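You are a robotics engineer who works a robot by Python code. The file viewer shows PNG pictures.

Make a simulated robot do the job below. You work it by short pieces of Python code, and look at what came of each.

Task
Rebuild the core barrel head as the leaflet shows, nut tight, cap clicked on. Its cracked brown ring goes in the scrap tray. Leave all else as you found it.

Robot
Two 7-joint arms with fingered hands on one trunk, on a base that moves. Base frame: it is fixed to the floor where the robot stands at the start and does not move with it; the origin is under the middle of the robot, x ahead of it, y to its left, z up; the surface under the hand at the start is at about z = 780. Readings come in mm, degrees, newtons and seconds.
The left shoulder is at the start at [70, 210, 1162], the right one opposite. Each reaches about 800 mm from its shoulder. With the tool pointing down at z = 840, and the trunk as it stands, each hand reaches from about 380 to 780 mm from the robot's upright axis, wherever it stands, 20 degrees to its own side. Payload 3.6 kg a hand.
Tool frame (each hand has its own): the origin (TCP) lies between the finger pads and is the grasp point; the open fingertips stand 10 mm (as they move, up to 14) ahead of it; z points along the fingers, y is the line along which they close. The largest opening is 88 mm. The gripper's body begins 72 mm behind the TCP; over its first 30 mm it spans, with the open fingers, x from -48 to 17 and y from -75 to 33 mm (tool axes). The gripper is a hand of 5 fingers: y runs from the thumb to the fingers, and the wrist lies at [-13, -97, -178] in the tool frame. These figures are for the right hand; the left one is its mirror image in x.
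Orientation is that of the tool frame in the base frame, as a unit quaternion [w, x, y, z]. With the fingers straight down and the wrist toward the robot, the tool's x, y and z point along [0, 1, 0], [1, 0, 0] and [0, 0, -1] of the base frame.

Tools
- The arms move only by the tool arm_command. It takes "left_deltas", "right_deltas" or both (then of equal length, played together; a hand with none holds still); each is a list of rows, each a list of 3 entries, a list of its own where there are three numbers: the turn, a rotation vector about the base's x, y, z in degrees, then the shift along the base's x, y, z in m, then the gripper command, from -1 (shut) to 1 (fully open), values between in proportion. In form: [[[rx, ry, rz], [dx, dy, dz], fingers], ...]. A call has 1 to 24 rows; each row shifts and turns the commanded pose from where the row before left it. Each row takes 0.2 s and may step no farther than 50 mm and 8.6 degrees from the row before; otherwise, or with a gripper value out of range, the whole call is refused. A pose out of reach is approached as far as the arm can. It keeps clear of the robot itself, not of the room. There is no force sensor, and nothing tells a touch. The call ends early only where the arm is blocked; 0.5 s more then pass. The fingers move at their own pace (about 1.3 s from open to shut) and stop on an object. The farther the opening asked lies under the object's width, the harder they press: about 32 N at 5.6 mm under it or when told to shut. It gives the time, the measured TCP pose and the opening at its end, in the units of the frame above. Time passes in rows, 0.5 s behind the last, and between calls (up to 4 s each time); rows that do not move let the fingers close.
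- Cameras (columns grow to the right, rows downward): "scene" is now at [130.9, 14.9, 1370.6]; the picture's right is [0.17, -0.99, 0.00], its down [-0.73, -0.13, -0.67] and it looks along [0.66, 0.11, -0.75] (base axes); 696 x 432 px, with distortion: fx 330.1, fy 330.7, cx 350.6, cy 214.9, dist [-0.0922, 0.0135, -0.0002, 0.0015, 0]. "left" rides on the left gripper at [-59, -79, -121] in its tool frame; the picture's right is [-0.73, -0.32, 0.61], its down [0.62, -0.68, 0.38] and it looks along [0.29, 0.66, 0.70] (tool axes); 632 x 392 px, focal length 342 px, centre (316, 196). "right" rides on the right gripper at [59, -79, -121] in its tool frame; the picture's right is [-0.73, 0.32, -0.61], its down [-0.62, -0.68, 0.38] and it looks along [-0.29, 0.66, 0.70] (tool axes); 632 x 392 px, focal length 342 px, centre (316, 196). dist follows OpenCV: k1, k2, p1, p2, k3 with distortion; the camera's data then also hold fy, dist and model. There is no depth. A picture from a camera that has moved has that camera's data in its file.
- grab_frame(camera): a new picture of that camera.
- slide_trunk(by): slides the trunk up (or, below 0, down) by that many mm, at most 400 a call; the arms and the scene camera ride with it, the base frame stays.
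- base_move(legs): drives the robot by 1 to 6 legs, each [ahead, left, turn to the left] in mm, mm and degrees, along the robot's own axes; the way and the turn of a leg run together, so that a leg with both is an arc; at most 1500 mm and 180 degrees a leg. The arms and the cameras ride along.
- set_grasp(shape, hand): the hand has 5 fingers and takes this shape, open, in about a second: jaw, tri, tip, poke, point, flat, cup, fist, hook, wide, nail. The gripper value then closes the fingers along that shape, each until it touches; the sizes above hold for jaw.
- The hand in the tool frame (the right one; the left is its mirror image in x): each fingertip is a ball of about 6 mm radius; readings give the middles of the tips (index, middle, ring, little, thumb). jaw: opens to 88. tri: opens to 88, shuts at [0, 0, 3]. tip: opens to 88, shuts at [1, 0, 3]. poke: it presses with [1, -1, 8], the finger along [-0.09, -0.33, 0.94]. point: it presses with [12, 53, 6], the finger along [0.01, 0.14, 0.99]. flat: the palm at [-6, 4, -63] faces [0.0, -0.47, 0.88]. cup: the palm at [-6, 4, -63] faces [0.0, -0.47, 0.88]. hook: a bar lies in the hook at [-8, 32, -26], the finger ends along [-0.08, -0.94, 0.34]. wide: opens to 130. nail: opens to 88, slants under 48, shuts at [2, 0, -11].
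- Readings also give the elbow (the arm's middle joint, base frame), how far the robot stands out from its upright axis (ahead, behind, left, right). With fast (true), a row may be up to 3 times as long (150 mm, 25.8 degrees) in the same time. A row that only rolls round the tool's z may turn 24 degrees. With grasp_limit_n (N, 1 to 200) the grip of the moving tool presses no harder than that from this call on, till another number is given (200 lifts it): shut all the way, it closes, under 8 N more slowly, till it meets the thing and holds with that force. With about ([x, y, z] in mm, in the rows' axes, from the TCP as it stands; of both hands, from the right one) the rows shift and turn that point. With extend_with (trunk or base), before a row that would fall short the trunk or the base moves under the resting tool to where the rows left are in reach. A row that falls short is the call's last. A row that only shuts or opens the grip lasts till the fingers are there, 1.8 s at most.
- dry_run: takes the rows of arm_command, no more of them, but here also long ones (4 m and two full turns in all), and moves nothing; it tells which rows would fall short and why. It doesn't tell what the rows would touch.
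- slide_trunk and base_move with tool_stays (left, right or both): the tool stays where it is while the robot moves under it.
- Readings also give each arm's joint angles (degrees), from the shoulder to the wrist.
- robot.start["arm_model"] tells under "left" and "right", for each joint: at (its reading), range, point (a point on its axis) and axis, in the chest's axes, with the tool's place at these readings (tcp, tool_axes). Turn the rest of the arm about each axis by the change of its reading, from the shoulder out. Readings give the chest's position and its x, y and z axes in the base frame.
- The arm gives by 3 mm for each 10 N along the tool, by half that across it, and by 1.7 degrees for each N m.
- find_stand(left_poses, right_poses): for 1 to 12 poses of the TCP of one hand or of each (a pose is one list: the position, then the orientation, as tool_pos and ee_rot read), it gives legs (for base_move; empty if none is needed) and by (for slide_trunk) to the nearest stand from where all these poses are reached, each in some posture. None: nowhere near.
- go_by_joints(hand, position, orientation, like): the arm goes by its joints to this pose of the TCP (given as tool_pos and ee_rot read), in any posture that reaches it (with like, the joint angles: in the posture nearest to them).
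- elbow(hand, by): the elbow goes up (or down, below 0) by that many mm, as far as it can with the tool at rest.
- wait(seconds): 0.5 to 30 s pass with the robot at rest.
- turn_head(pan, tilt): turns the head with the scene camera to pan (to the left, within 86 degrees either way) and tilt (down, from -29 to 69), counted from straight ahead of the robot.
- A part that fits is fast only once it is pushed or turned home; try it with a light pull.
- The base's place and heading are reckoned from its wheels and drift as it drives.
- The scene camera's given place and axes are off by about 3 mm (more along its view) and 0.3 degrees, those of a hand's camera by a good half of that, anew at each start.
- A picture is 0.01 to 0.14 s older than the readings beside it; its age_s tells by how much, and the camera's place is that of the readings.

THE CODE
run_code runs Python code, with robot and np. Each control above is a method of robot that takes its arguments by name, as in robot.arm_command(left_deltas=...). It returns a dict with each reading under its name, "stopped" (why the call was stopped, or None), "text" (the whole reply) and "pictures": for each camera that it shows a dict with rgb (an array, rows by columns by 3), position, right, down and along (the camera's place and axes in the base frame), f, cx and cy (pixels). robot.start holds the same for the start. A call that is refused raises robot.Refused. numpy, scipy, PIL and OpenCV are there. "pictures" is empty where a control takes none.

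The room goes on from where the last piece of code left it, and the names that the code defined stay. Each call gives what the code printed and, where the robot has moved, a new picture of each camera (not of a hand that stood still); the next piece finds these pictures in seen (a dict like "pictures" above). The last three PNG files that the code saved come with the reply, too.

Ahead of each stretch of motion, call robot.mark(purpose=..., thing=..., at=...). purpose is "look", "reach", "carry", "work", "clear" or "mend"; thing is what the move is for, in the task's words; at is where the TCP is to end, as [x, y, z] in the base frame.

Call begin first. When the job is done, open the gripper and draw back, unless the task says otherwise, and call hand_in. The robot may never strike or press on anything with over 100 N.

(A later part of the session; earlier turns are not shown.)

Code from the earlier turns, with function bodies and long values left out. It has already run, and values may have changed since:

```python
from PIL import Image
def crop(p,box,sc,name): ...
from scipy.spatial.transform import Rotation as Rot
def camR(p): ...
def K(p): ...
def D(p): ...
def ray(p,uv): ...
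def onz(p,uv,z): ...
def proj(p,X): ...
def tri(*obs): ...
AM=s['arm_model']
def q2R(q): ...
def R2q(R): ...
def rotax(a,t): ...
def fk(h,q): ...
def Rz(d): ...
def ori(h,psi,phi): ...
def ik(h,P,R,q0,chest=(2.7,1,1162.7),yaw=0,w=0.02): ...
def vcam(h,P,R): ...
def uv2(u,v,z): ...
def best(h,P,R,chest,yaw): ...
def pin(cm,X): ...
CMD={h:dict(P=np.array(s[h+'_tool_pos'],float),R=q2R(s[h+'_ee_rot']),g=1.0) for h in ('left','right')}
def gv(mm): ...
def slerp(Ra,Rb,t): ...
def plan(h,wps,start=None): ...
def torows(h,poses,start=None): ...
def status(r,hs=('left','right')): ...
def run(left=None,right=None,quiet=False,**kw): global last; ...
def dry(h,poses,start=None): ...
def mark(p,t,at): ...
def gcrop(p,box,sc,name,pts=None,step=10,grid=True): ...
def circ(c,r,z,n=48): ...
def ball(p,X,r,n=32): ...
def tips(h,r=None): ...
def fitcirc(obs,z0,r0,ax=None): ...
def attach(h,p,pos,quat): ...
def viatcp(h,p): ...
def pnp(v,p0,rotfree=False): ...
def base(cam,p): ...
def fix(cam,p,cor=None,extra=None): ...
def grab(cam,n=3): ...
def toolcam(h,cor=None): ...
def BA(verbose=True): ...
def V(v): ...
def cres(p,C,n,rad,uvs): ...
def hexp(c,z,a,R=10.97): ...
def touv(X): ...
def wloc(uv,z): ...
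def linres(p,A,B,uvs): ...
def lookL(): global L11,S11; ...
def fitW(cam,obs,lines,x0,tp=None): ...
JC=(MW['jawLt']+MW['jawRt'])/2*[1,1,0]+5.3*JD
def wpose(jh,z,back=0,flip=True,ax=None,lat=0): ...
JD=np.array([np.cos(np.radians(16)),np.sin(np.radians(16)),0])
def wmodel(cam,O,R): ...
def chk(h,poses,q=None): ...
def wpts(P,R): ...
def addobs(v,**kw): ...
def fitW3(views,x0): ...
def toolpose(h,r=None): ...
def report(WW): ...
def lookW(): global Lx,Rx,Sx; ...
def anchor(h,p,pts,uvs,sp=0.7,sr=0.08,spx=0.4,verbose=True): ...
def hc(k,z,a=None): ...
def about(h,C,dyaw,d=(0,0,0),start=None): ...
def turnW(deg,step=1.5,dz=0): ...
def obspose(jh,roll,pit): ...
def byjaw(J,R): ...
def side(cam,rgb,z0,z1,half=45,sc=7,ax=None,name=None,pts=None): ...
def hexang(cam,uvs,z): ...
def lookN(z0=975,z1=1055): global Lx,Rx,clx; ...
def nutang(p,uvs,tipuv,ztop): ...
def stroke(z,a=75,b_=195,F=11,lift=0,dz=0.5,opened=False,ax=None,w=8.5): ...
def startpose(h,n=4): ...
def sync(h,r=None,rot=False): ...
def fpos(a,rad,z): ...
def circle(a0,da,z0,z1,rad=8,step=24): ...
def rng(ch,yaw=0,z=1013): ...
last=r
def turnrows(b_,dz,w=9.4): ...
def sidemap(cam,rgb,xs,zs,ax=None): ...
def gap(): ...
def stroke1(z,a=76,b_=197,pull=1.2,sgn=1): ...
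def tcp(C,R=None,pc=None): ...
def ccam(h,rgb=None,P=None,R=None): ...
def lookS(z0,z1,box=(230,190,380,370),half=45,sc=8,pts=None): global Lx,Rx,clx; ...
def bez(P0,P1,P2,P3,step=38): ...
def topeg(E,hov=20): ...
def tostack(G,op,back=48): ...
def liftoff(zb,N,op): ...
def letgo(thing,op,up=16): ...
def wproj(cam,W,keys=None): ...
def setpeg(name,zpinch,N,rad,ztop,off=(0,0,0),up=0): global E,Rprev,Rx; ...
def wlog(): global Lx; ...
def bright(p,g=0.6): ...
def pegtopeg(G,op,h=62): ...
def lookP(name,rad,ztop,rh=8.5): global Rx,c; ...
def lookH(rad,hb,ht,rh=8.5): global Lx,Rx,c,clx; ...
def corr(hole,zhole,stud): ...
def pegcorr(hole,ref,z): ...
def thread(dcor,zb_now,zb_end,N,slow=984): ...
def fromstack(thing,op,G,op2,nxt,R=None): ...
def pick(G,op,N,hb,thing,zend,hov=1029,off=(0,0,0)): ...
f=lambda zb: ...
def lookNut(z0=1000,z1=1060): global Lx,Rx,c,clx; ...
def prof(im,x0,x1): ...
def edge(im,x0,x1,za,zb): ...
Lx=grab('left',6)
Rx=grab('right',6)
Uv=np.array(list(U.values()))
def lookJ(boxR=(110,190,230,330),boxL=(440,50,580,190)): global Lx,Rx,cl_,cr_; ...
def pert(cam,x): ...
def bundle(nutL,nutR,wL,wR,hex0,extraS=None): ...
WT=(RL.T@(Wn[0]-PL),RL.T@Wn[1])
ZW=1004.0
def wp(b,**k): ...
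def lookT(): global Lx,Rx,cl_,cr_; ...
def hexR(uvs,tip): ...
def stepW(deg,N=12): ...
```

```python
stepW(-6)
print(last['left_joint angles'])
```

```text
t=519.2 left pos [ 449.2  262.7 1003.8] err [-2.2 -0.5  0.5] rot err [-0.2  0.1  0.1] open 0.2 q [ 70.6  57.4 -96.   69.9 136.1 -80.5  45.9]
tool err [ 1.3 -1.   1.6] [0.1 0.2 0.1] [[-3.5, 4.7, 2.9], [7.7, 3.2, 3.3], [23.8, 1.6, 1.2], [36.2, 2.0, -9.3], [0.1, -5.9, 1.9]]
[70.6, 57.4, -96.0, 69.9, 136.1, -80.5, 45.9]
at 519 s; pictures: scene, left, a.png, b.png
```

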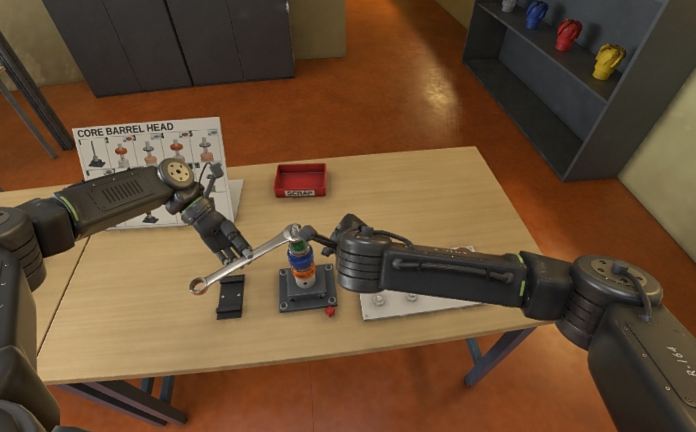

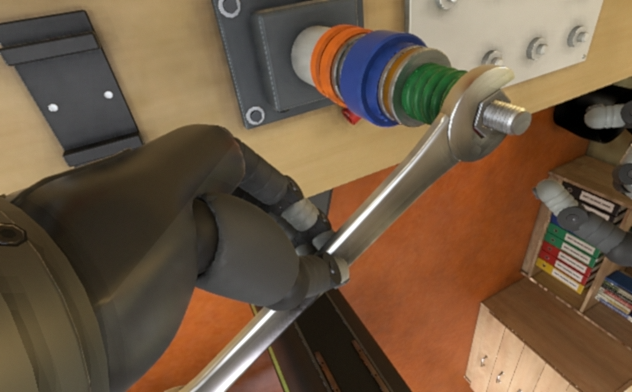

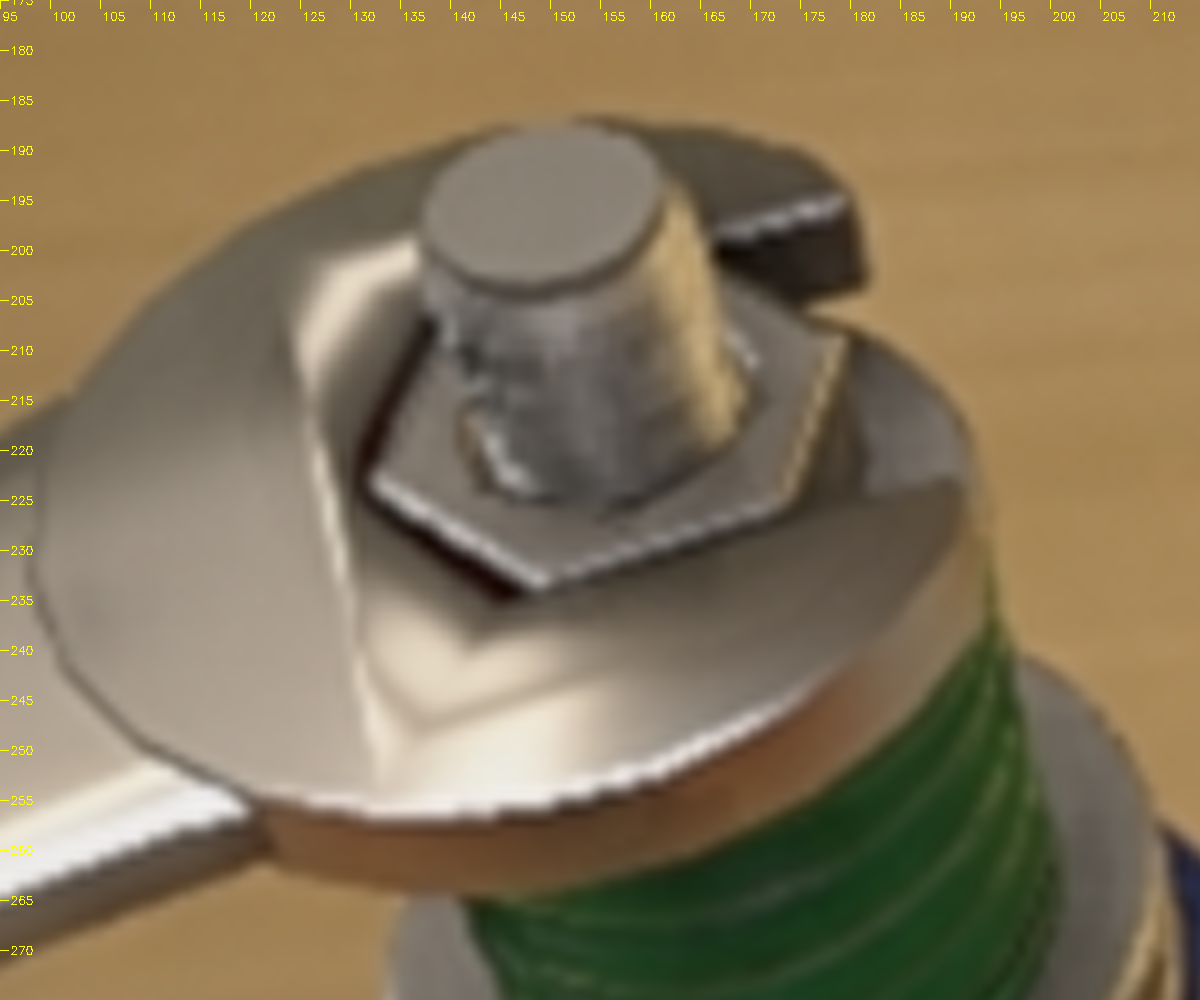

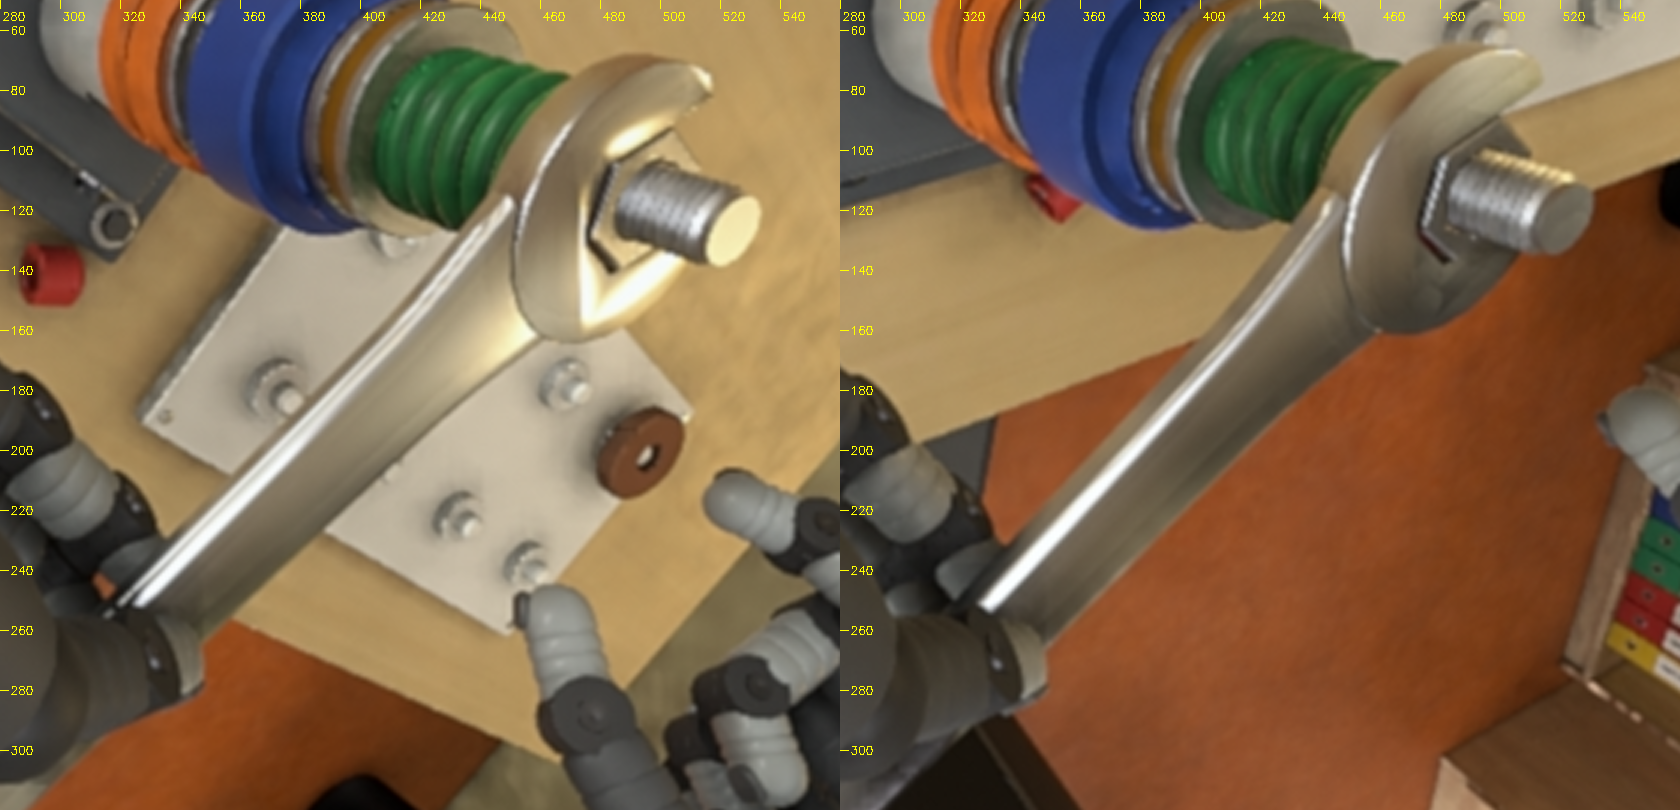

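```python
hexR([(139,205.5),(132.3,223),(149.3,232.7),(173.3,225),(178.7,209)],(149,195.7))
PL,RL=CMD['left']['P'],CMD['left']['R']
report((PL+RL@WT[0],RL@WT[1]))
print(WT, JC, JD, ZW)
lookJ(boxR=(90,170,210,280),boxL=(420,45,560,185))
```

```text
edges [7.2 6.3 3.9 4.7] radial [4.7 5.5 5.4 6.5 2.1] mean 5.5 4.8
jaw centre [ 519.2  192.  1004.1] heading -60.2 pitch -0.0 roll 0.0 axis ahead/left of jaw [ 0.  -0.2]
(array([-0.1, -0.8,  1.9]), array([[-1. ,  0.1,  0.3],
       [ 0.2, -0.1,  1. ],
       [ 0.2,  1. ,  0.1]])) [98.1  2.   0. ] [1.  0.3 0. ] 1004.0
at 519 s; pictures: a.png, b.png
```

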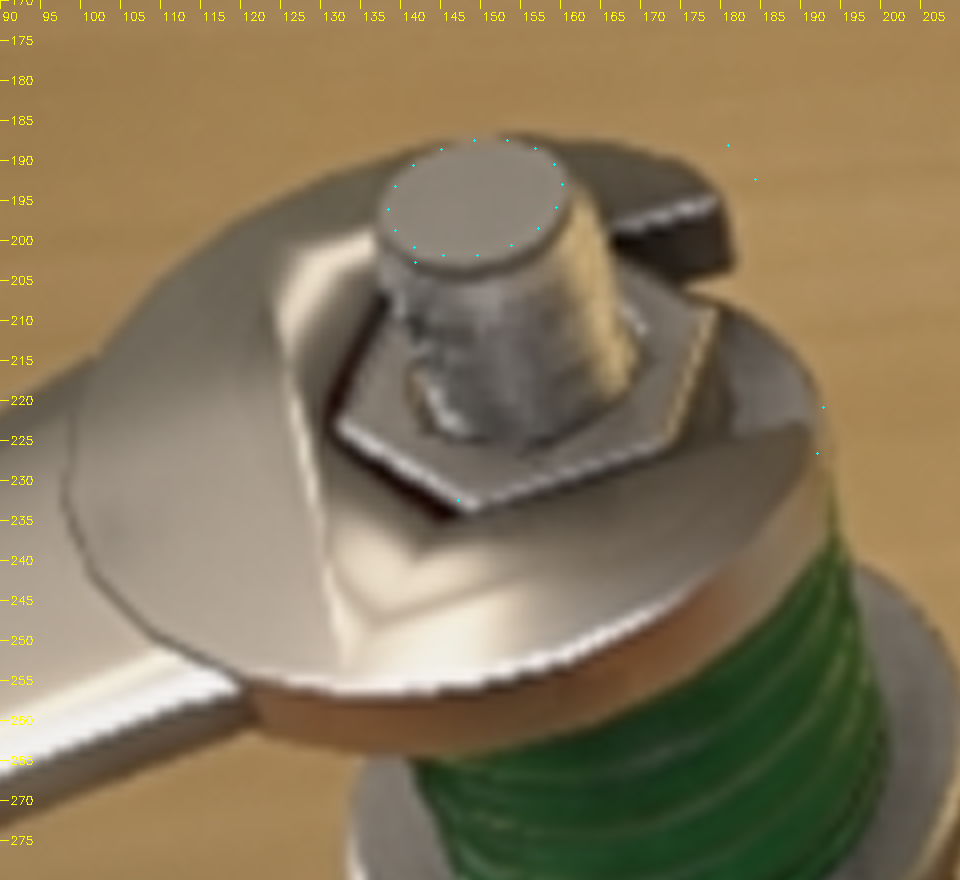

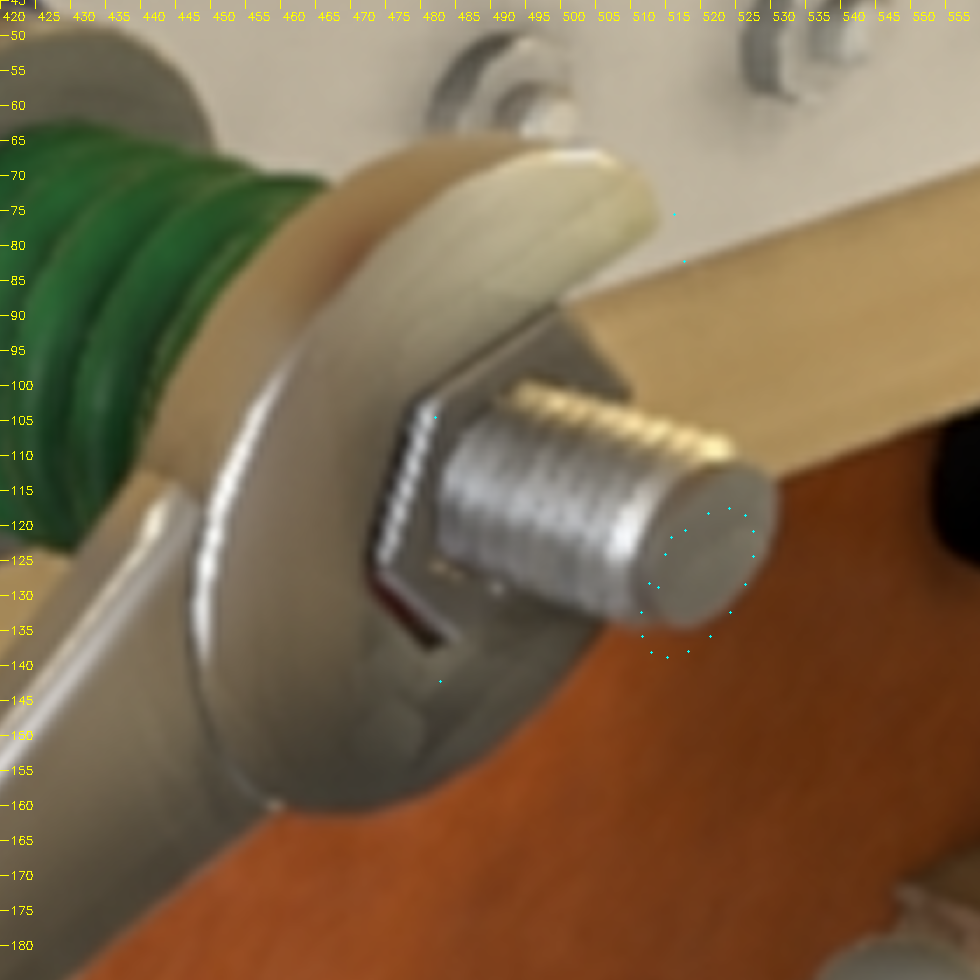

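```python
def W(jh,z,back=0,lat=0,**k):
    P,R=wpose(jh,z,back,lat=lat);return dict(P=P,R=R,**k)
wps=[W(-57.5,ZW,0),W(-55.5,ZW,0),W(-55.3,ZW,8,v=6),W(-55.3,ZW,20,v=8),W(-54,ZW+.5,30,v=10)]
for jh in np.linspace(-54,5,10)[1:]: wps.append(W(jh,ZW+.5,31))
wps+= [W(5,ZW,25,v=6)]
pl=plan('left',wps);print(len(pl),pl[0][0],pl[-1][0],CMD['left']['P'])
print([round(np.degrees(np.linalg.norm(Rot.from_matrix(b[1]@a[1].T).as_rotvec())),1) for a,b in zip([(0,CMD['left']['R'])]+pl[:-1],pl)])
dry('left',pl)
```

```text
18 [ 449.2  261.2 1003.4] [ 400.4  159.9 1003.4] [ 451.5  263.4 1003.5]
[np.float64(1.7), np.float64(2.0), np.float64(0.1), np.float64(0.1), np.float64(0.0), np.float64(0.0), np.float64(1.3), np.float64(6.6), np.float64(6.6), np.float64(6.6), np.float64(6.6), np.float64(6.6), np.float64(6.6), np.float64(6.6), np.float64(6.6), np.float64(6.6), np.float64(0.0), np.float64(0.0)]
left hand would fall short: row 16 (row 16: joint 7 at its end (1 is at the shoulder); short by 11.0 mm and 5.0 degrees; another posture of the arm reaches the last pose; with extend_with the robot looks for a place from which the rows are in reach)
left fingertips at the last pose, as now bent (base frame): [[406.0, 160.0, 999.0], [395.0, 154.0, 998.0], [380.0, 148.0, 996.0], [365.0, 153.0, 993.0], [400.0, 157.0, 1009.0]]
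at 519 s; pictures: scene
```

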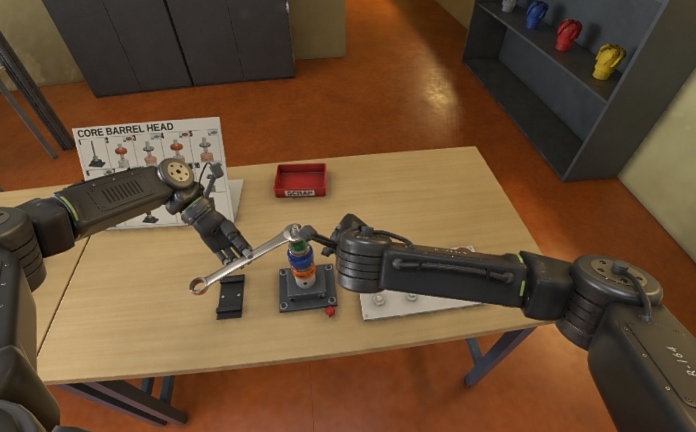

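```python
print(AM['left']['range'])
chk('left',pl[::2]+[pl[-1]])
for jh in (5,0,-5,-10):
    P,R=wpose(jh,ZW,0); chk('left',[(P,R,-1)],q=np.array([29,78,-55,96,130,-62,56.]))
for jend,b in ((-1,31),(-1,26),(5,26),(2,28)):
    wps=[W(-57.5,ZW,0),W(-55.5,ZW,0),W(-55.3,ZW,8,v=6),W(-55.3,ZW,20,v=8),W(-54,ZW+.5,b,v=10)]
    for jh in np.linspace(-54,jend,12)[1:]: wps.append(W(jh,ZW+.5,b))
    wps+= [W(jend,ZW,25,v=6),W(jend,ZW,0,v=13)]
    print(jend,b);dry('left',plan('left',wps))
```

```text
[[-66.0, 170.0], [-23.0, 147.0], [-147.0, 147.0], [2.0, 144.0], [-164.0, 164.0], [-81.0, 81.0], [-172.0, 172.0]]
[ 449.2  261.2 1003.4] [  75.9   57.1 -105.6   70.   141.7  -76.9   44. ] 0.0 4 elbow [ 252.4  453.  1249.3] wrist [ 509.1  421.6 1112.4]
[ 444.5  261.9 1003.4] [  74.    59.5 -102.8   73.   140.3  -75.2   46.3] 0.0 6 elbow [ 241.4  460.5 1247.4] wrist [ 498.4  424.4 1112.4]
[ 438.7  270.  1003.4] [  74.1   60.8 -103.3   73.6  140.4  -75.4   45.5] 0.0 6 elbow [ 235.7  464.7 1249.3] wrist [ 492.4  432.6 1112.4]
[ 427.5  281.1 1003.9] [  73.2   64.  -102.3   76.   139.9  -74.9   45.7] 0.0 6 elbow [ 221.2  474.  1251. ] wrist [ 477.5  444.8 1112.9]
[ 408.9  258.7 1003.9] [ 47.9  73.1 -73.2  92.7 130.2 -63.4  62.5] 0.0 18 elbow [ 161.5  496.1 1231.9] wrist [ 420.4  429.5 1112.9]
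[ 396.6  232.  1003.9] [ 15.2  75.8 -41.  107.1 119.7 -50.5  79.8] 0.0 30 elbow [ 115.9  503.2 1218.1] wrist [ 369.1  400.9 1112.9]
[ 390.7  203.2 1003.9] [ -4.7  75.  -24.7 119.4 102.7 -36.9 102.9] 0.0 25 elbow [  89.1  503.8 1210.1] wrist [ 325.6  361.5 1112.9]
[ 391.5  173.8 1003.9] [-18.1  58.9  -9.  129.1  68.9 -43.2 133.4] 0.0 15 elbow [  47.1  471.  1139.6] wrist [ 292.1  313.2 1112.8]
[ 397.4  159.6 1003.6] [-19.4  41.5  -3.4 132.3  55.6 -56.3 137.4] 0.0 12 elbow [  21.2  412.7 1075.2] wrist [ 282.8  286.8 1112.6]
[ 400.4  159.9 1003.4] [-18.6  41.6  -3.8 131.8  55.7 -56.3 137.5] 0.0 12 elbow [  24.3  413.1 1074.9] wrist [ 285.8  287.  1112.3]
[ 425.3  162.  1003.4] [ -8.2  55.5 -17.4 127.5  57.2 -44.8 147.4] 0.0 16 elbow [  72.   458.5 1119.7] wrist [ 310.6  289.2 1112.3]
[ 423.1  170.3 1003.4] [ -5.2  61.7 -21.  124.9  67.9 -40.2 139.1] 0.0 19 elbow [  83.4  476.  1146.7] wrist [ 319.9  307.  1112.3]
[ 421.5  178.8 1003.4] [  3.1  69.3 -31.3 121.7  80.7 -34.4 129.1] 0.0 22 elbow [ 101.7  492.3 1182. ] wrist [ 330.7  323.9 1112.3]
[ 420.8  187.3 1003.4] [ 17.6  74.6 -47.6 118.3  95.9 -31.  115.2] 0.0 26 elbow [ 119.7  500.7 1211.8] wrist [ 342.9  339.8 1112.3]
-1 31
every row is in reach
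left fingertips at the last pose, as now bent (base frame): [[428.0, 172.0, 999.0], [417.0, 167.0, 998.0], [402.0, 162.0, 996.0], [387.0, 168.0, 993.0], [422.0, 169.0, 1009.0]]
-1 26
every row is in reach
left fingertips at the last pose, as now bent (base frame): [[428.0, 172.0, 999.0], [417.0, 167.0, 998.0], [402.0, 163.0, 996.0], [387.0, 168.0, 993.0], [422.0, 169.0, 1009.0]]
5 26
every row is in reach
left fingertips at the last pose, as now bent (base frame): [[431.0, 162.0, 999.0], [420.0, 156.0, 998.0], [405.0, 150.0, 996.0], [390.0, 155.0, 993.0], [425.0, 159.0, 1009.0]]
2 28
every row is in reach
left fingertips at the last pose, as now bent (base frame): [[429.0, 167.0, 999.0], [418.0, 162.0, 998.0], [403.0, 156.0, 996.0], [388.0, 161.0, 993.0], [423.0, 164.0, 1009.0]]
at 519 s; pictures: scene
```

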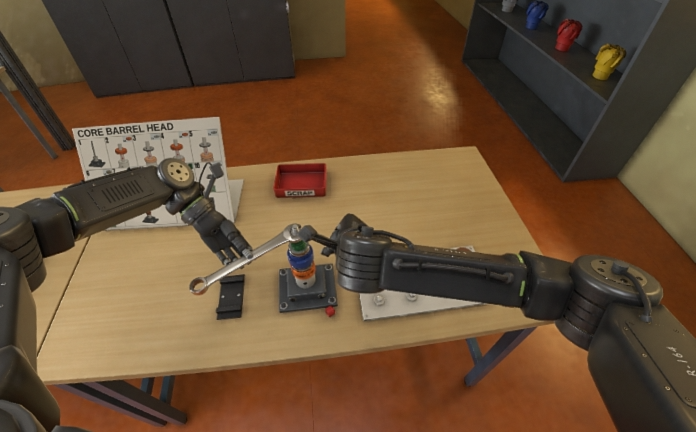

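```python
print((Uv-JC)@Rz(15))
wps=[W(-57.5,ZW,0),W(-55.5,ZW,0),W(-55.3,ZW,8,v=6),W(-55.3,ZW,20,v=8),W(-54,ZW+.5,29,v=10)]
for jh in np.linspace(-54,5,15)[1:]: wps.append(W(jh,ZW+.5,29))
wps+= [W(5,ZW,27,v=6)]
pl=plan('left',wps);print(len(pl))
r=dry('left',pl)
if 'every row is in reach' in r['text']:
    mark('work','nut: second bite with the wrench',pl[-1][0])
    r=run(left=pl,grasp_limit_n=12);print(sync('left'),r['left_fingertips'])
    lookJ(boxR=(70,170,210,310),boxL=(440,30,600,190))
```

```text
[[ 15.7  -9.8  -3.7]
 [ 15.1  10.5  -3.7]
 [ -5.   -9.8  -3.7]
 [ -5.6   9.8  -3.7]
 [ 14.7 -13.4  -3.7]
 [ 13.9  13.9  -3.7]]
22
every row is in reach
left fingertips at the last pose, as now bent (base frame): [[404.0, 160.0, 999.0], [393.0, 154.0, 998.0], [378.0, 148.0, 996.0], [363.0, 152.0, 993.0], [398.0, 157.0, 1009.0]]
t=524.6 left pos [ 396.3  159.5 1003.7] err [-2.1 -0.2  0.3] rot err [-0.5 -0.2  0. ] open 0.2 q [  1.8  73.  -39.2 132.8  43.2 -28.3 170.8]
[-0.6  0.2  0.1] [[-4.0, 6.3, 2.6], [8.3, 4.0, 2.9], [23.8, 1.6, 1.2], [36.2, 2.0, -9.3], [-1.2, -5.1, 2.8]]
at 525 s; pictures: scene, left, a.png, b.png
```

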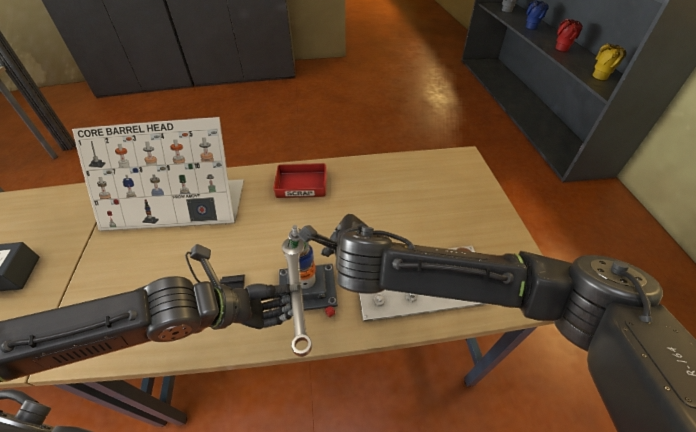

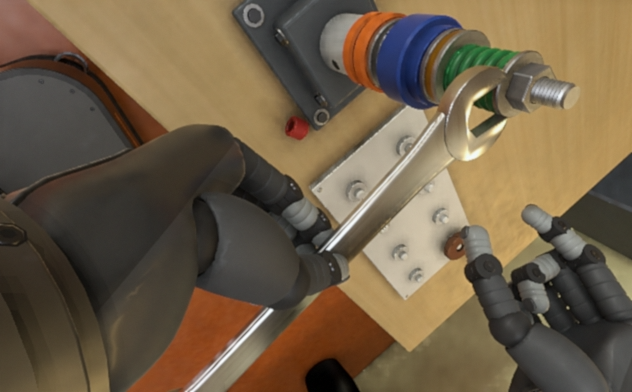

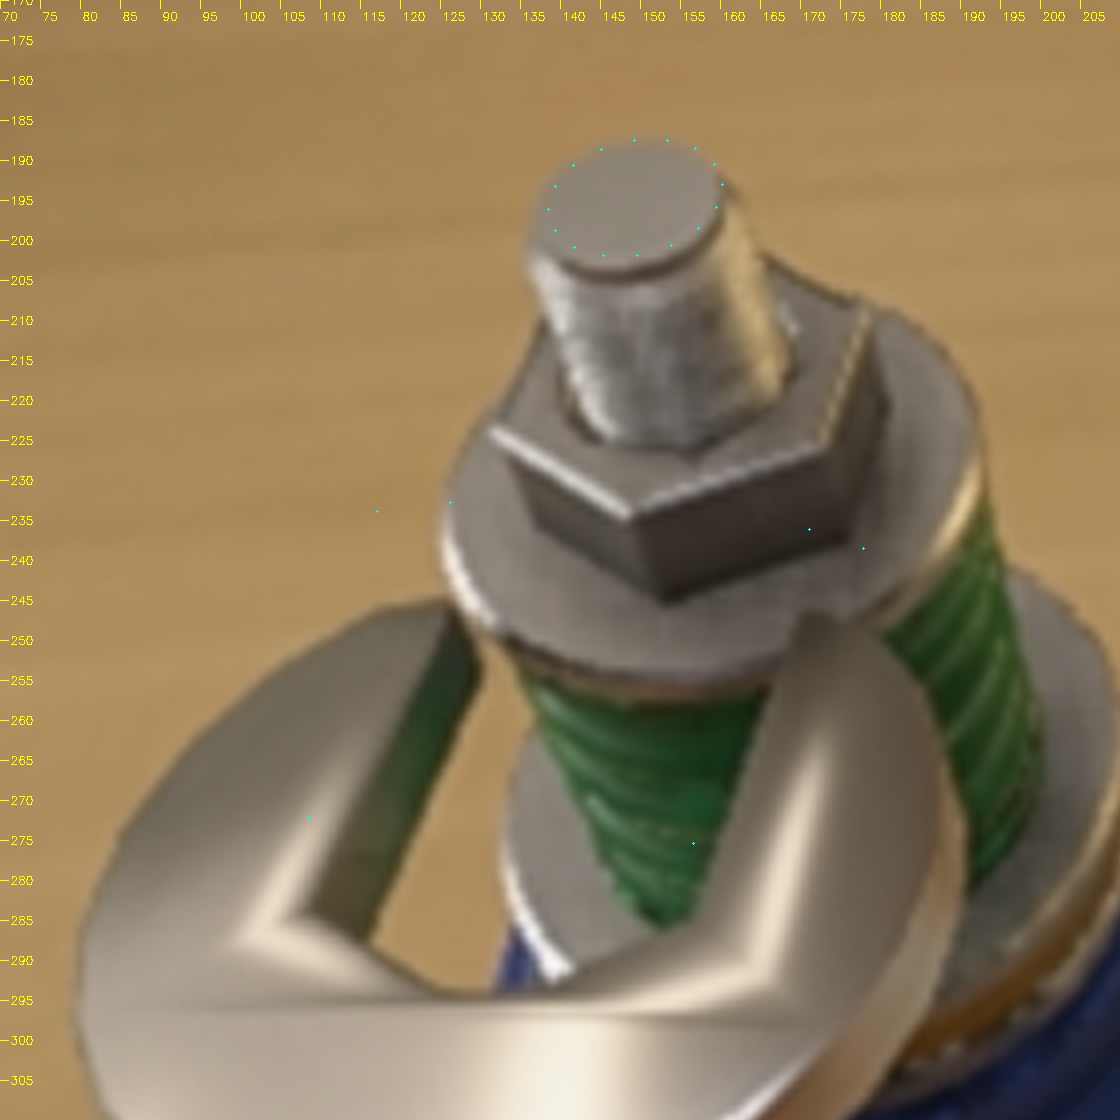

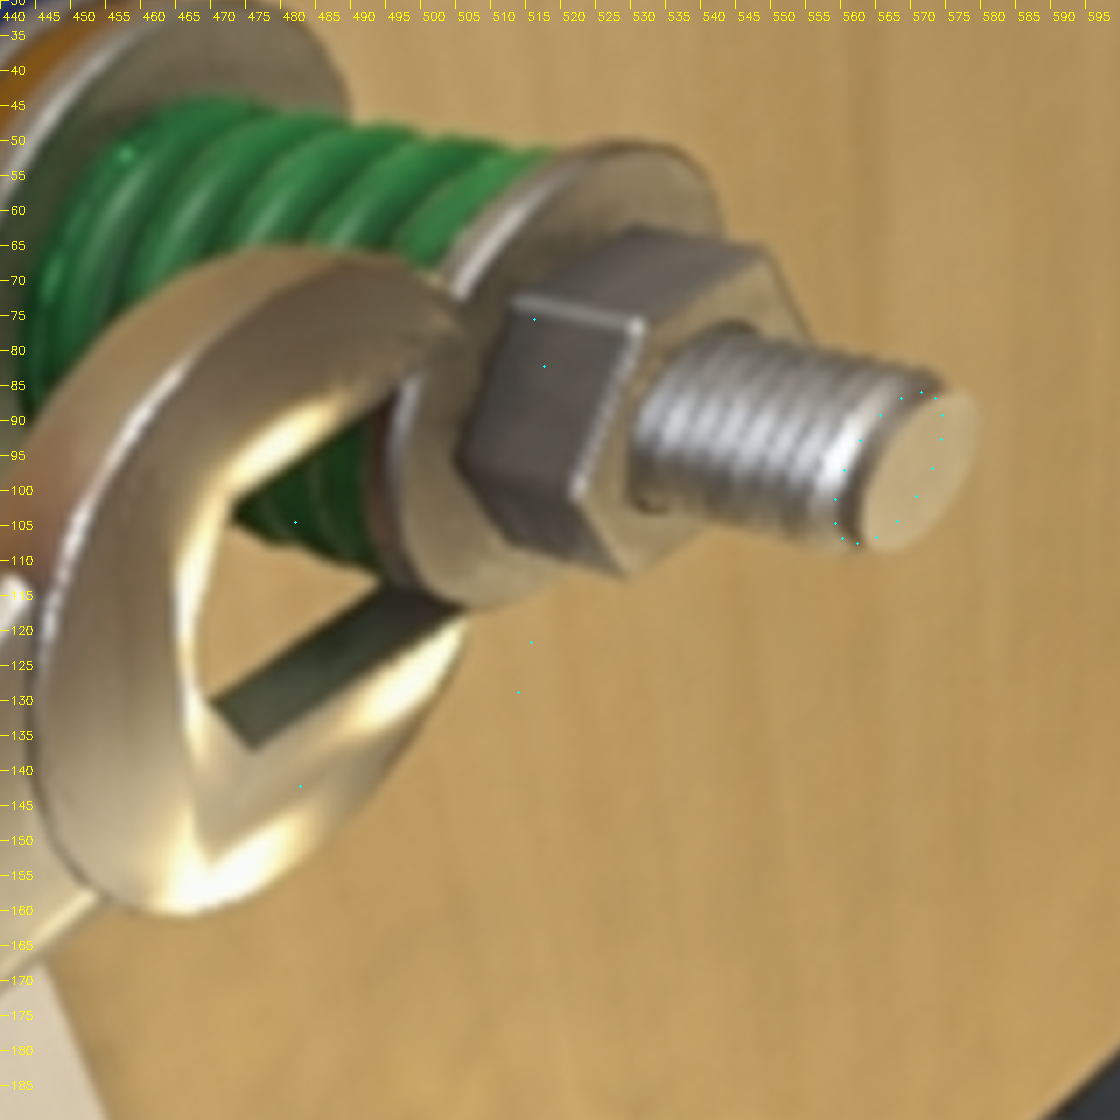

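```python
nutR=[((120,'t'),(131,223.5)),((180,'t'),(148.7,234)),((240,'t'),(172.5,225)),((300,'t'),(177.8,208.5)),((120,'b'),(137,235.5)),((180,'b'),(153,245.2)),((240,'b'),(176,237.5)),((300,'b'),(181,220.5)),('tip',(148.3,195.5))]
nutL=[((120,'t'),(531,76.5)),((180,'t'),(522.5,100)),((240,'t'),(529.5,112.5)),((60,'t'),(549,65.5)),((120,'b'),(513.5,73)),((180,'b'),(505,96)),((60,'b'),(531,62.3)),('tip',(571.5,97))]
wR=[(Uv[0],(126.3,245.5)),(Uv[1],(169.5,247.5)),(Uv[2],(107.5,284.5)),(Uv[3],(156.3,285))]
wL=[(Uv[2],(473,102)),(Uv[3],(476,137)),(Uv[1],(506.5,117)),(Uv[0],(503.5,81.5))]
Wn,hx=bundle(nutL,nutR,wL,wR,5)
Wn2,hx2=bundle(nutL,nutR,wL[:2],wR,5)
PL,RL=CMD['left']['P'],CMD['left']['R']
print(RL.T@(Wn[0]-PL),RL.T@Wn[1])
```

```text
cams [-2.8  1.2  0.8  0.   0.1 -0.   0.4 -0.2 -0.1  0.1 -0.1 -0. ] hex 5.2 rms 1.06 max 3.6
jaw centre [489.7 190.1 998.5] heading 5.1 pitch -3.6 roll 2.3 axis ahead/left of jaw [29.4 -0.8]
cams [-2.5  1.   0.5  0.   0.1  0.   0.6 -0.2 -0.2  0.1 -0.1 -0.1] hex 5.2 rms 0.9 max 2.8
jaw centre [489.9 190.4 998.3] heading 5.4 pitch -3.5 roll 1.1 axis ahead/left of jaw [29.1 -1.2]
[ 1.  -2.5  2.5] [[-0.9  0.1  0.3]
 [ 0.3 -0.2  0.9]
 [ 0.2  1.   0.1]]
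at 525 s; pictures: none, as the robot has not moved
```

```python
WT_prev=WT
Om=(Wn[0]+Wn2[0])/2;Rm=slerp(Wn[1],Wn2[1],.5)
WT=(RL.T@(Om-PL),RL.T@Rm)
pl=plan('left',[W(5.2,ZW,29,n=2),W(5.2,ZW,23,n=1)])
print(pl[-1][0],np.degrees(Rot.from_matrix(pl[-1][1]@RL.T).as_rotvec()))
r=dry('left',pl+plan('left',[W(5.2,ZW,0,v=6)],start=dict(P=pl[-1][0],R=pl[-1][1],g=-1)))
if 'every row is in reach' in r['text']:
    mark('work','nut: second bite with the wrench',pl[-1][0])
    r=run(left=pl,grasp_limit_n=12);print(sync('left'),r['left_fingertips'])
    lookJ(boxR=(70,170,210,310),boxL=(440,30,600,190))
```

```text
[ 403.4  161.1 1002.6] [ 2.  -3.4 -1.1]
every row is in reach
left fingertips at the last pose, as now bent (base frame): [[433.0, 164.0, 997.0], [422.0, 158.0, 996.0], [407.0, 152.0, 994.0], [392.0, 157.0, 990.0], [427.0, 161.0, 1007.0]]
t=525.7 left pos [ 403.9  161.8 1002.7] err [0.5 0.7 0.1] rot err [-0.2  0.1 -0.2] open 0.2 q [ -2.1  70.6 -33.9 132.1  43.3 -30.  165.2]
[ 0.2 -0.1 -0.4] [[-4.0, 6.3, 2.6], [8.3, 4.0, 2.9], [23.0, 1.2, -1.1], [36.2, 2.0, -9.3], [-1.2, -5.1, 2.8]]
at 526 s; pictures: scene, left, a.png, b.png
```

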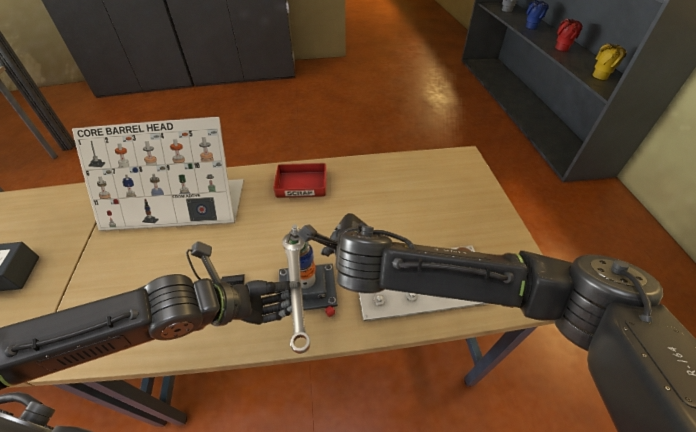

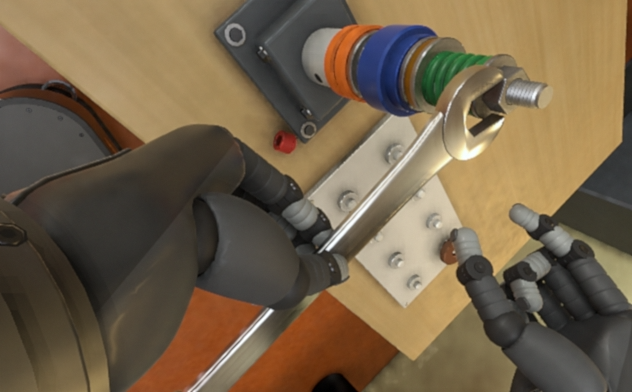

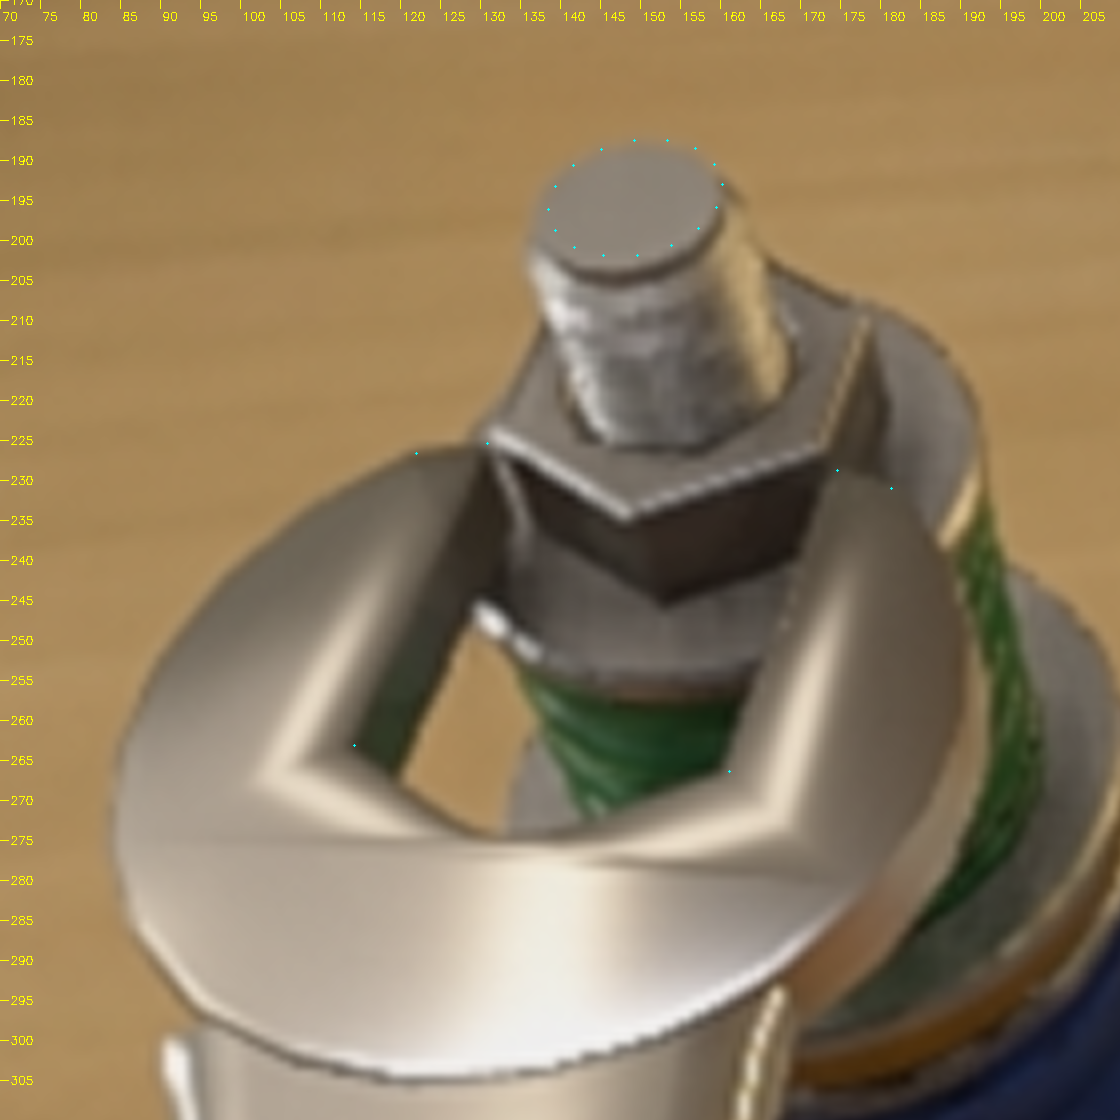

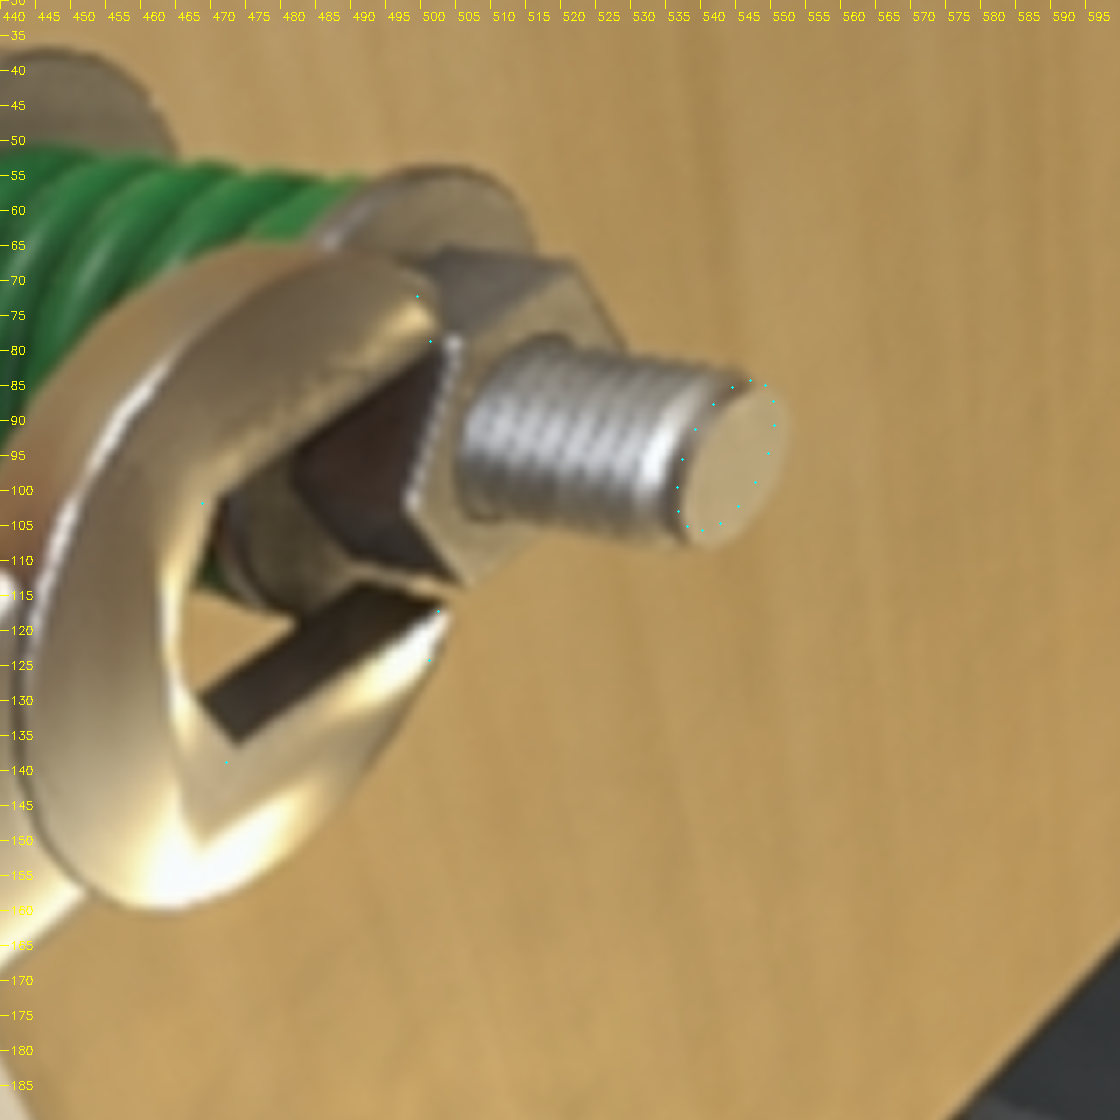

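```python
pl=plan('left',[W(5.2,ZW,20,lat=.4),W(5.2,ZW,11,lat=.4,v=4),W(5.2,ZW,-0.5,lat=.2,v=5)])
mark('work','nut: second bite with the wrench',pl[-1][0])
r=run(left=pl,grasp_limit_n=12);print(sync('left'),r['left_fingertips'])
lookJ(boxR=(90,170,220,290),boxL=(420,45,560,185))
```

```text
t=527.7 left pos [ 423.8  162.8 1004.2] err [-3.  -0.6  1.6] rot err [-0.3  0.2 -0.3] open 0.2 q [ -1.9  64.7 -28.6 128.3  52.  -35.  154.7]
[ 0.1  0.1 -0. ] [[-4.0, 6.3, 2.6], [8.9, 3.9, 2.7], [23.7, 1.3, 0.8], [36.2, 2.0, -9.3], [-0.1, -5.1, 1.8]]
at 528 s; pictures: scene, left, a.png, b.png
```

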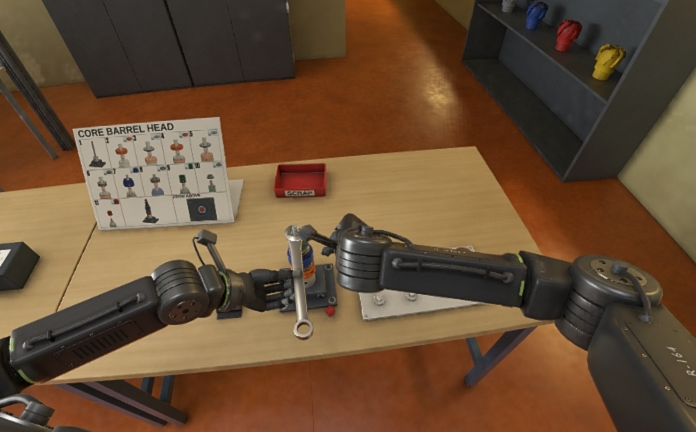

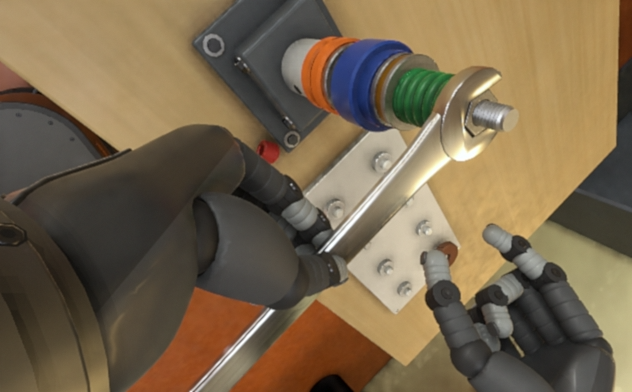

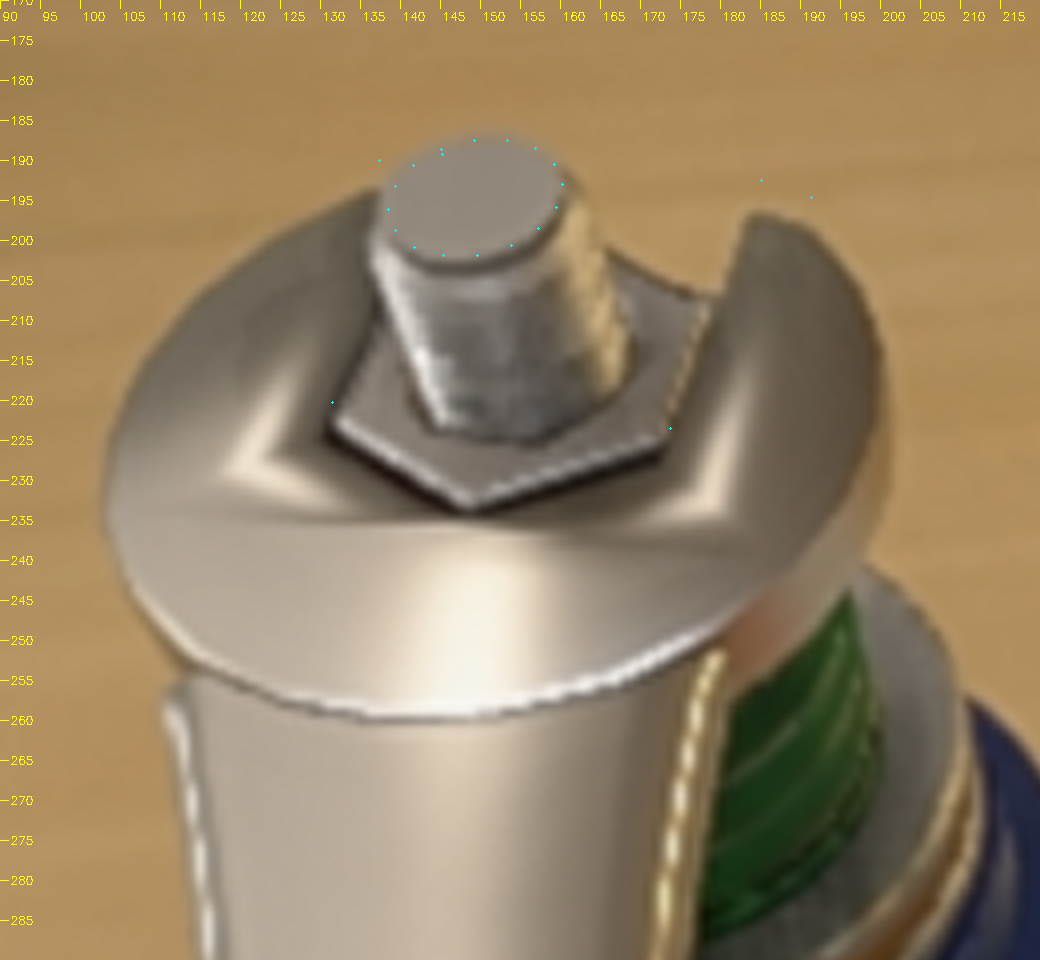

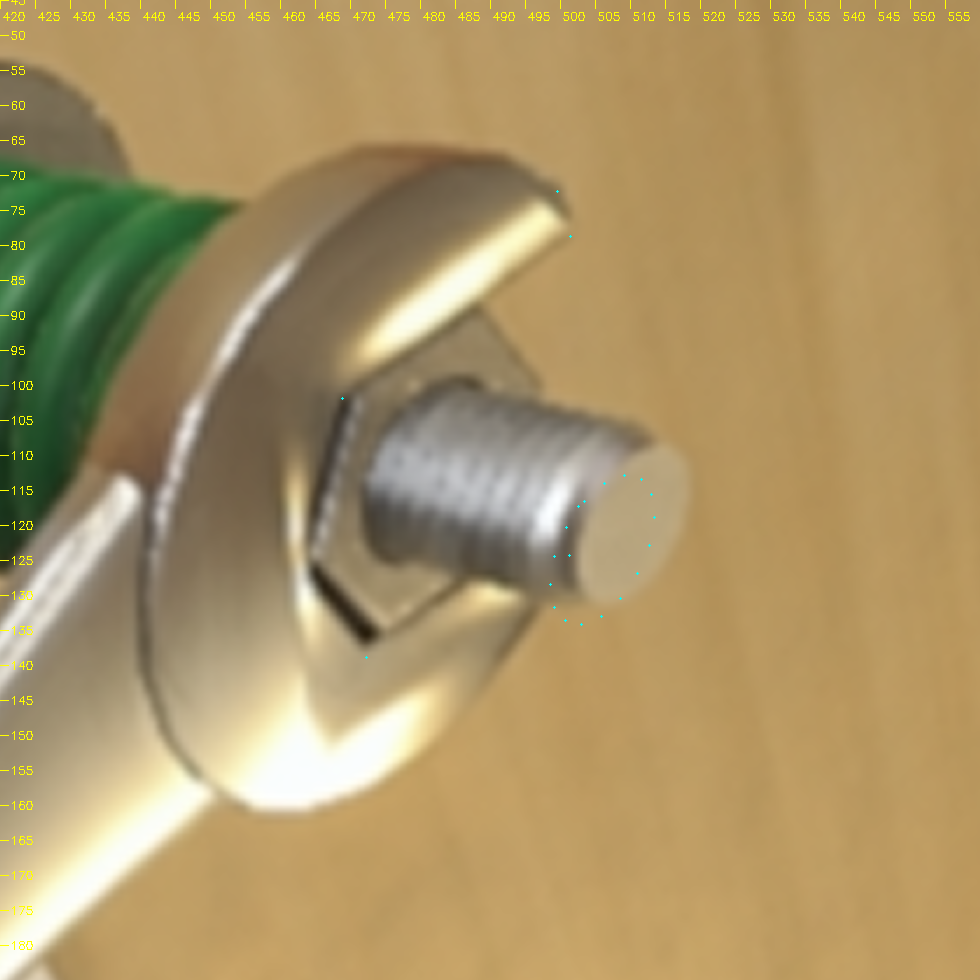

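```python
LJ0=Lx
pl=plan('left',[W(jh,ZW,0.8) for jh in (3,1,-1,-3,-5)])
mark('work','nut, with the wrench',pl[-1][0])
r=run(left=pl,grasp_limit_n=12);e=(np.array(r['left_tool_pos'])-CMD['left']['P'])@CMD['left']['R'];print('tool err',e,sync('left'),r['left_fingertips']);lookT()
```

```text
t=529.4 left pos [ 420.8  178.2 1002.2] err [-1.1 -1.9 -0.4] rot err [-0.4  0.  -0.2] open 0.2 q [  4.3  71.1 -34.3 122.5  78.9 -30.2 127.5]
tool err [ 1.7 -0.3  1.5] [ 0.1  0.  -0. ] [[-4.0, 6.3, 2.6], [8.9, 3.9, 2.7], [23.6, 0.7, 0.6], [36.2, 2.0, -9.3], [-0.1, -5.1, 1.8]]
at 529 s; pictures: scene, left, a.png, b.png
```

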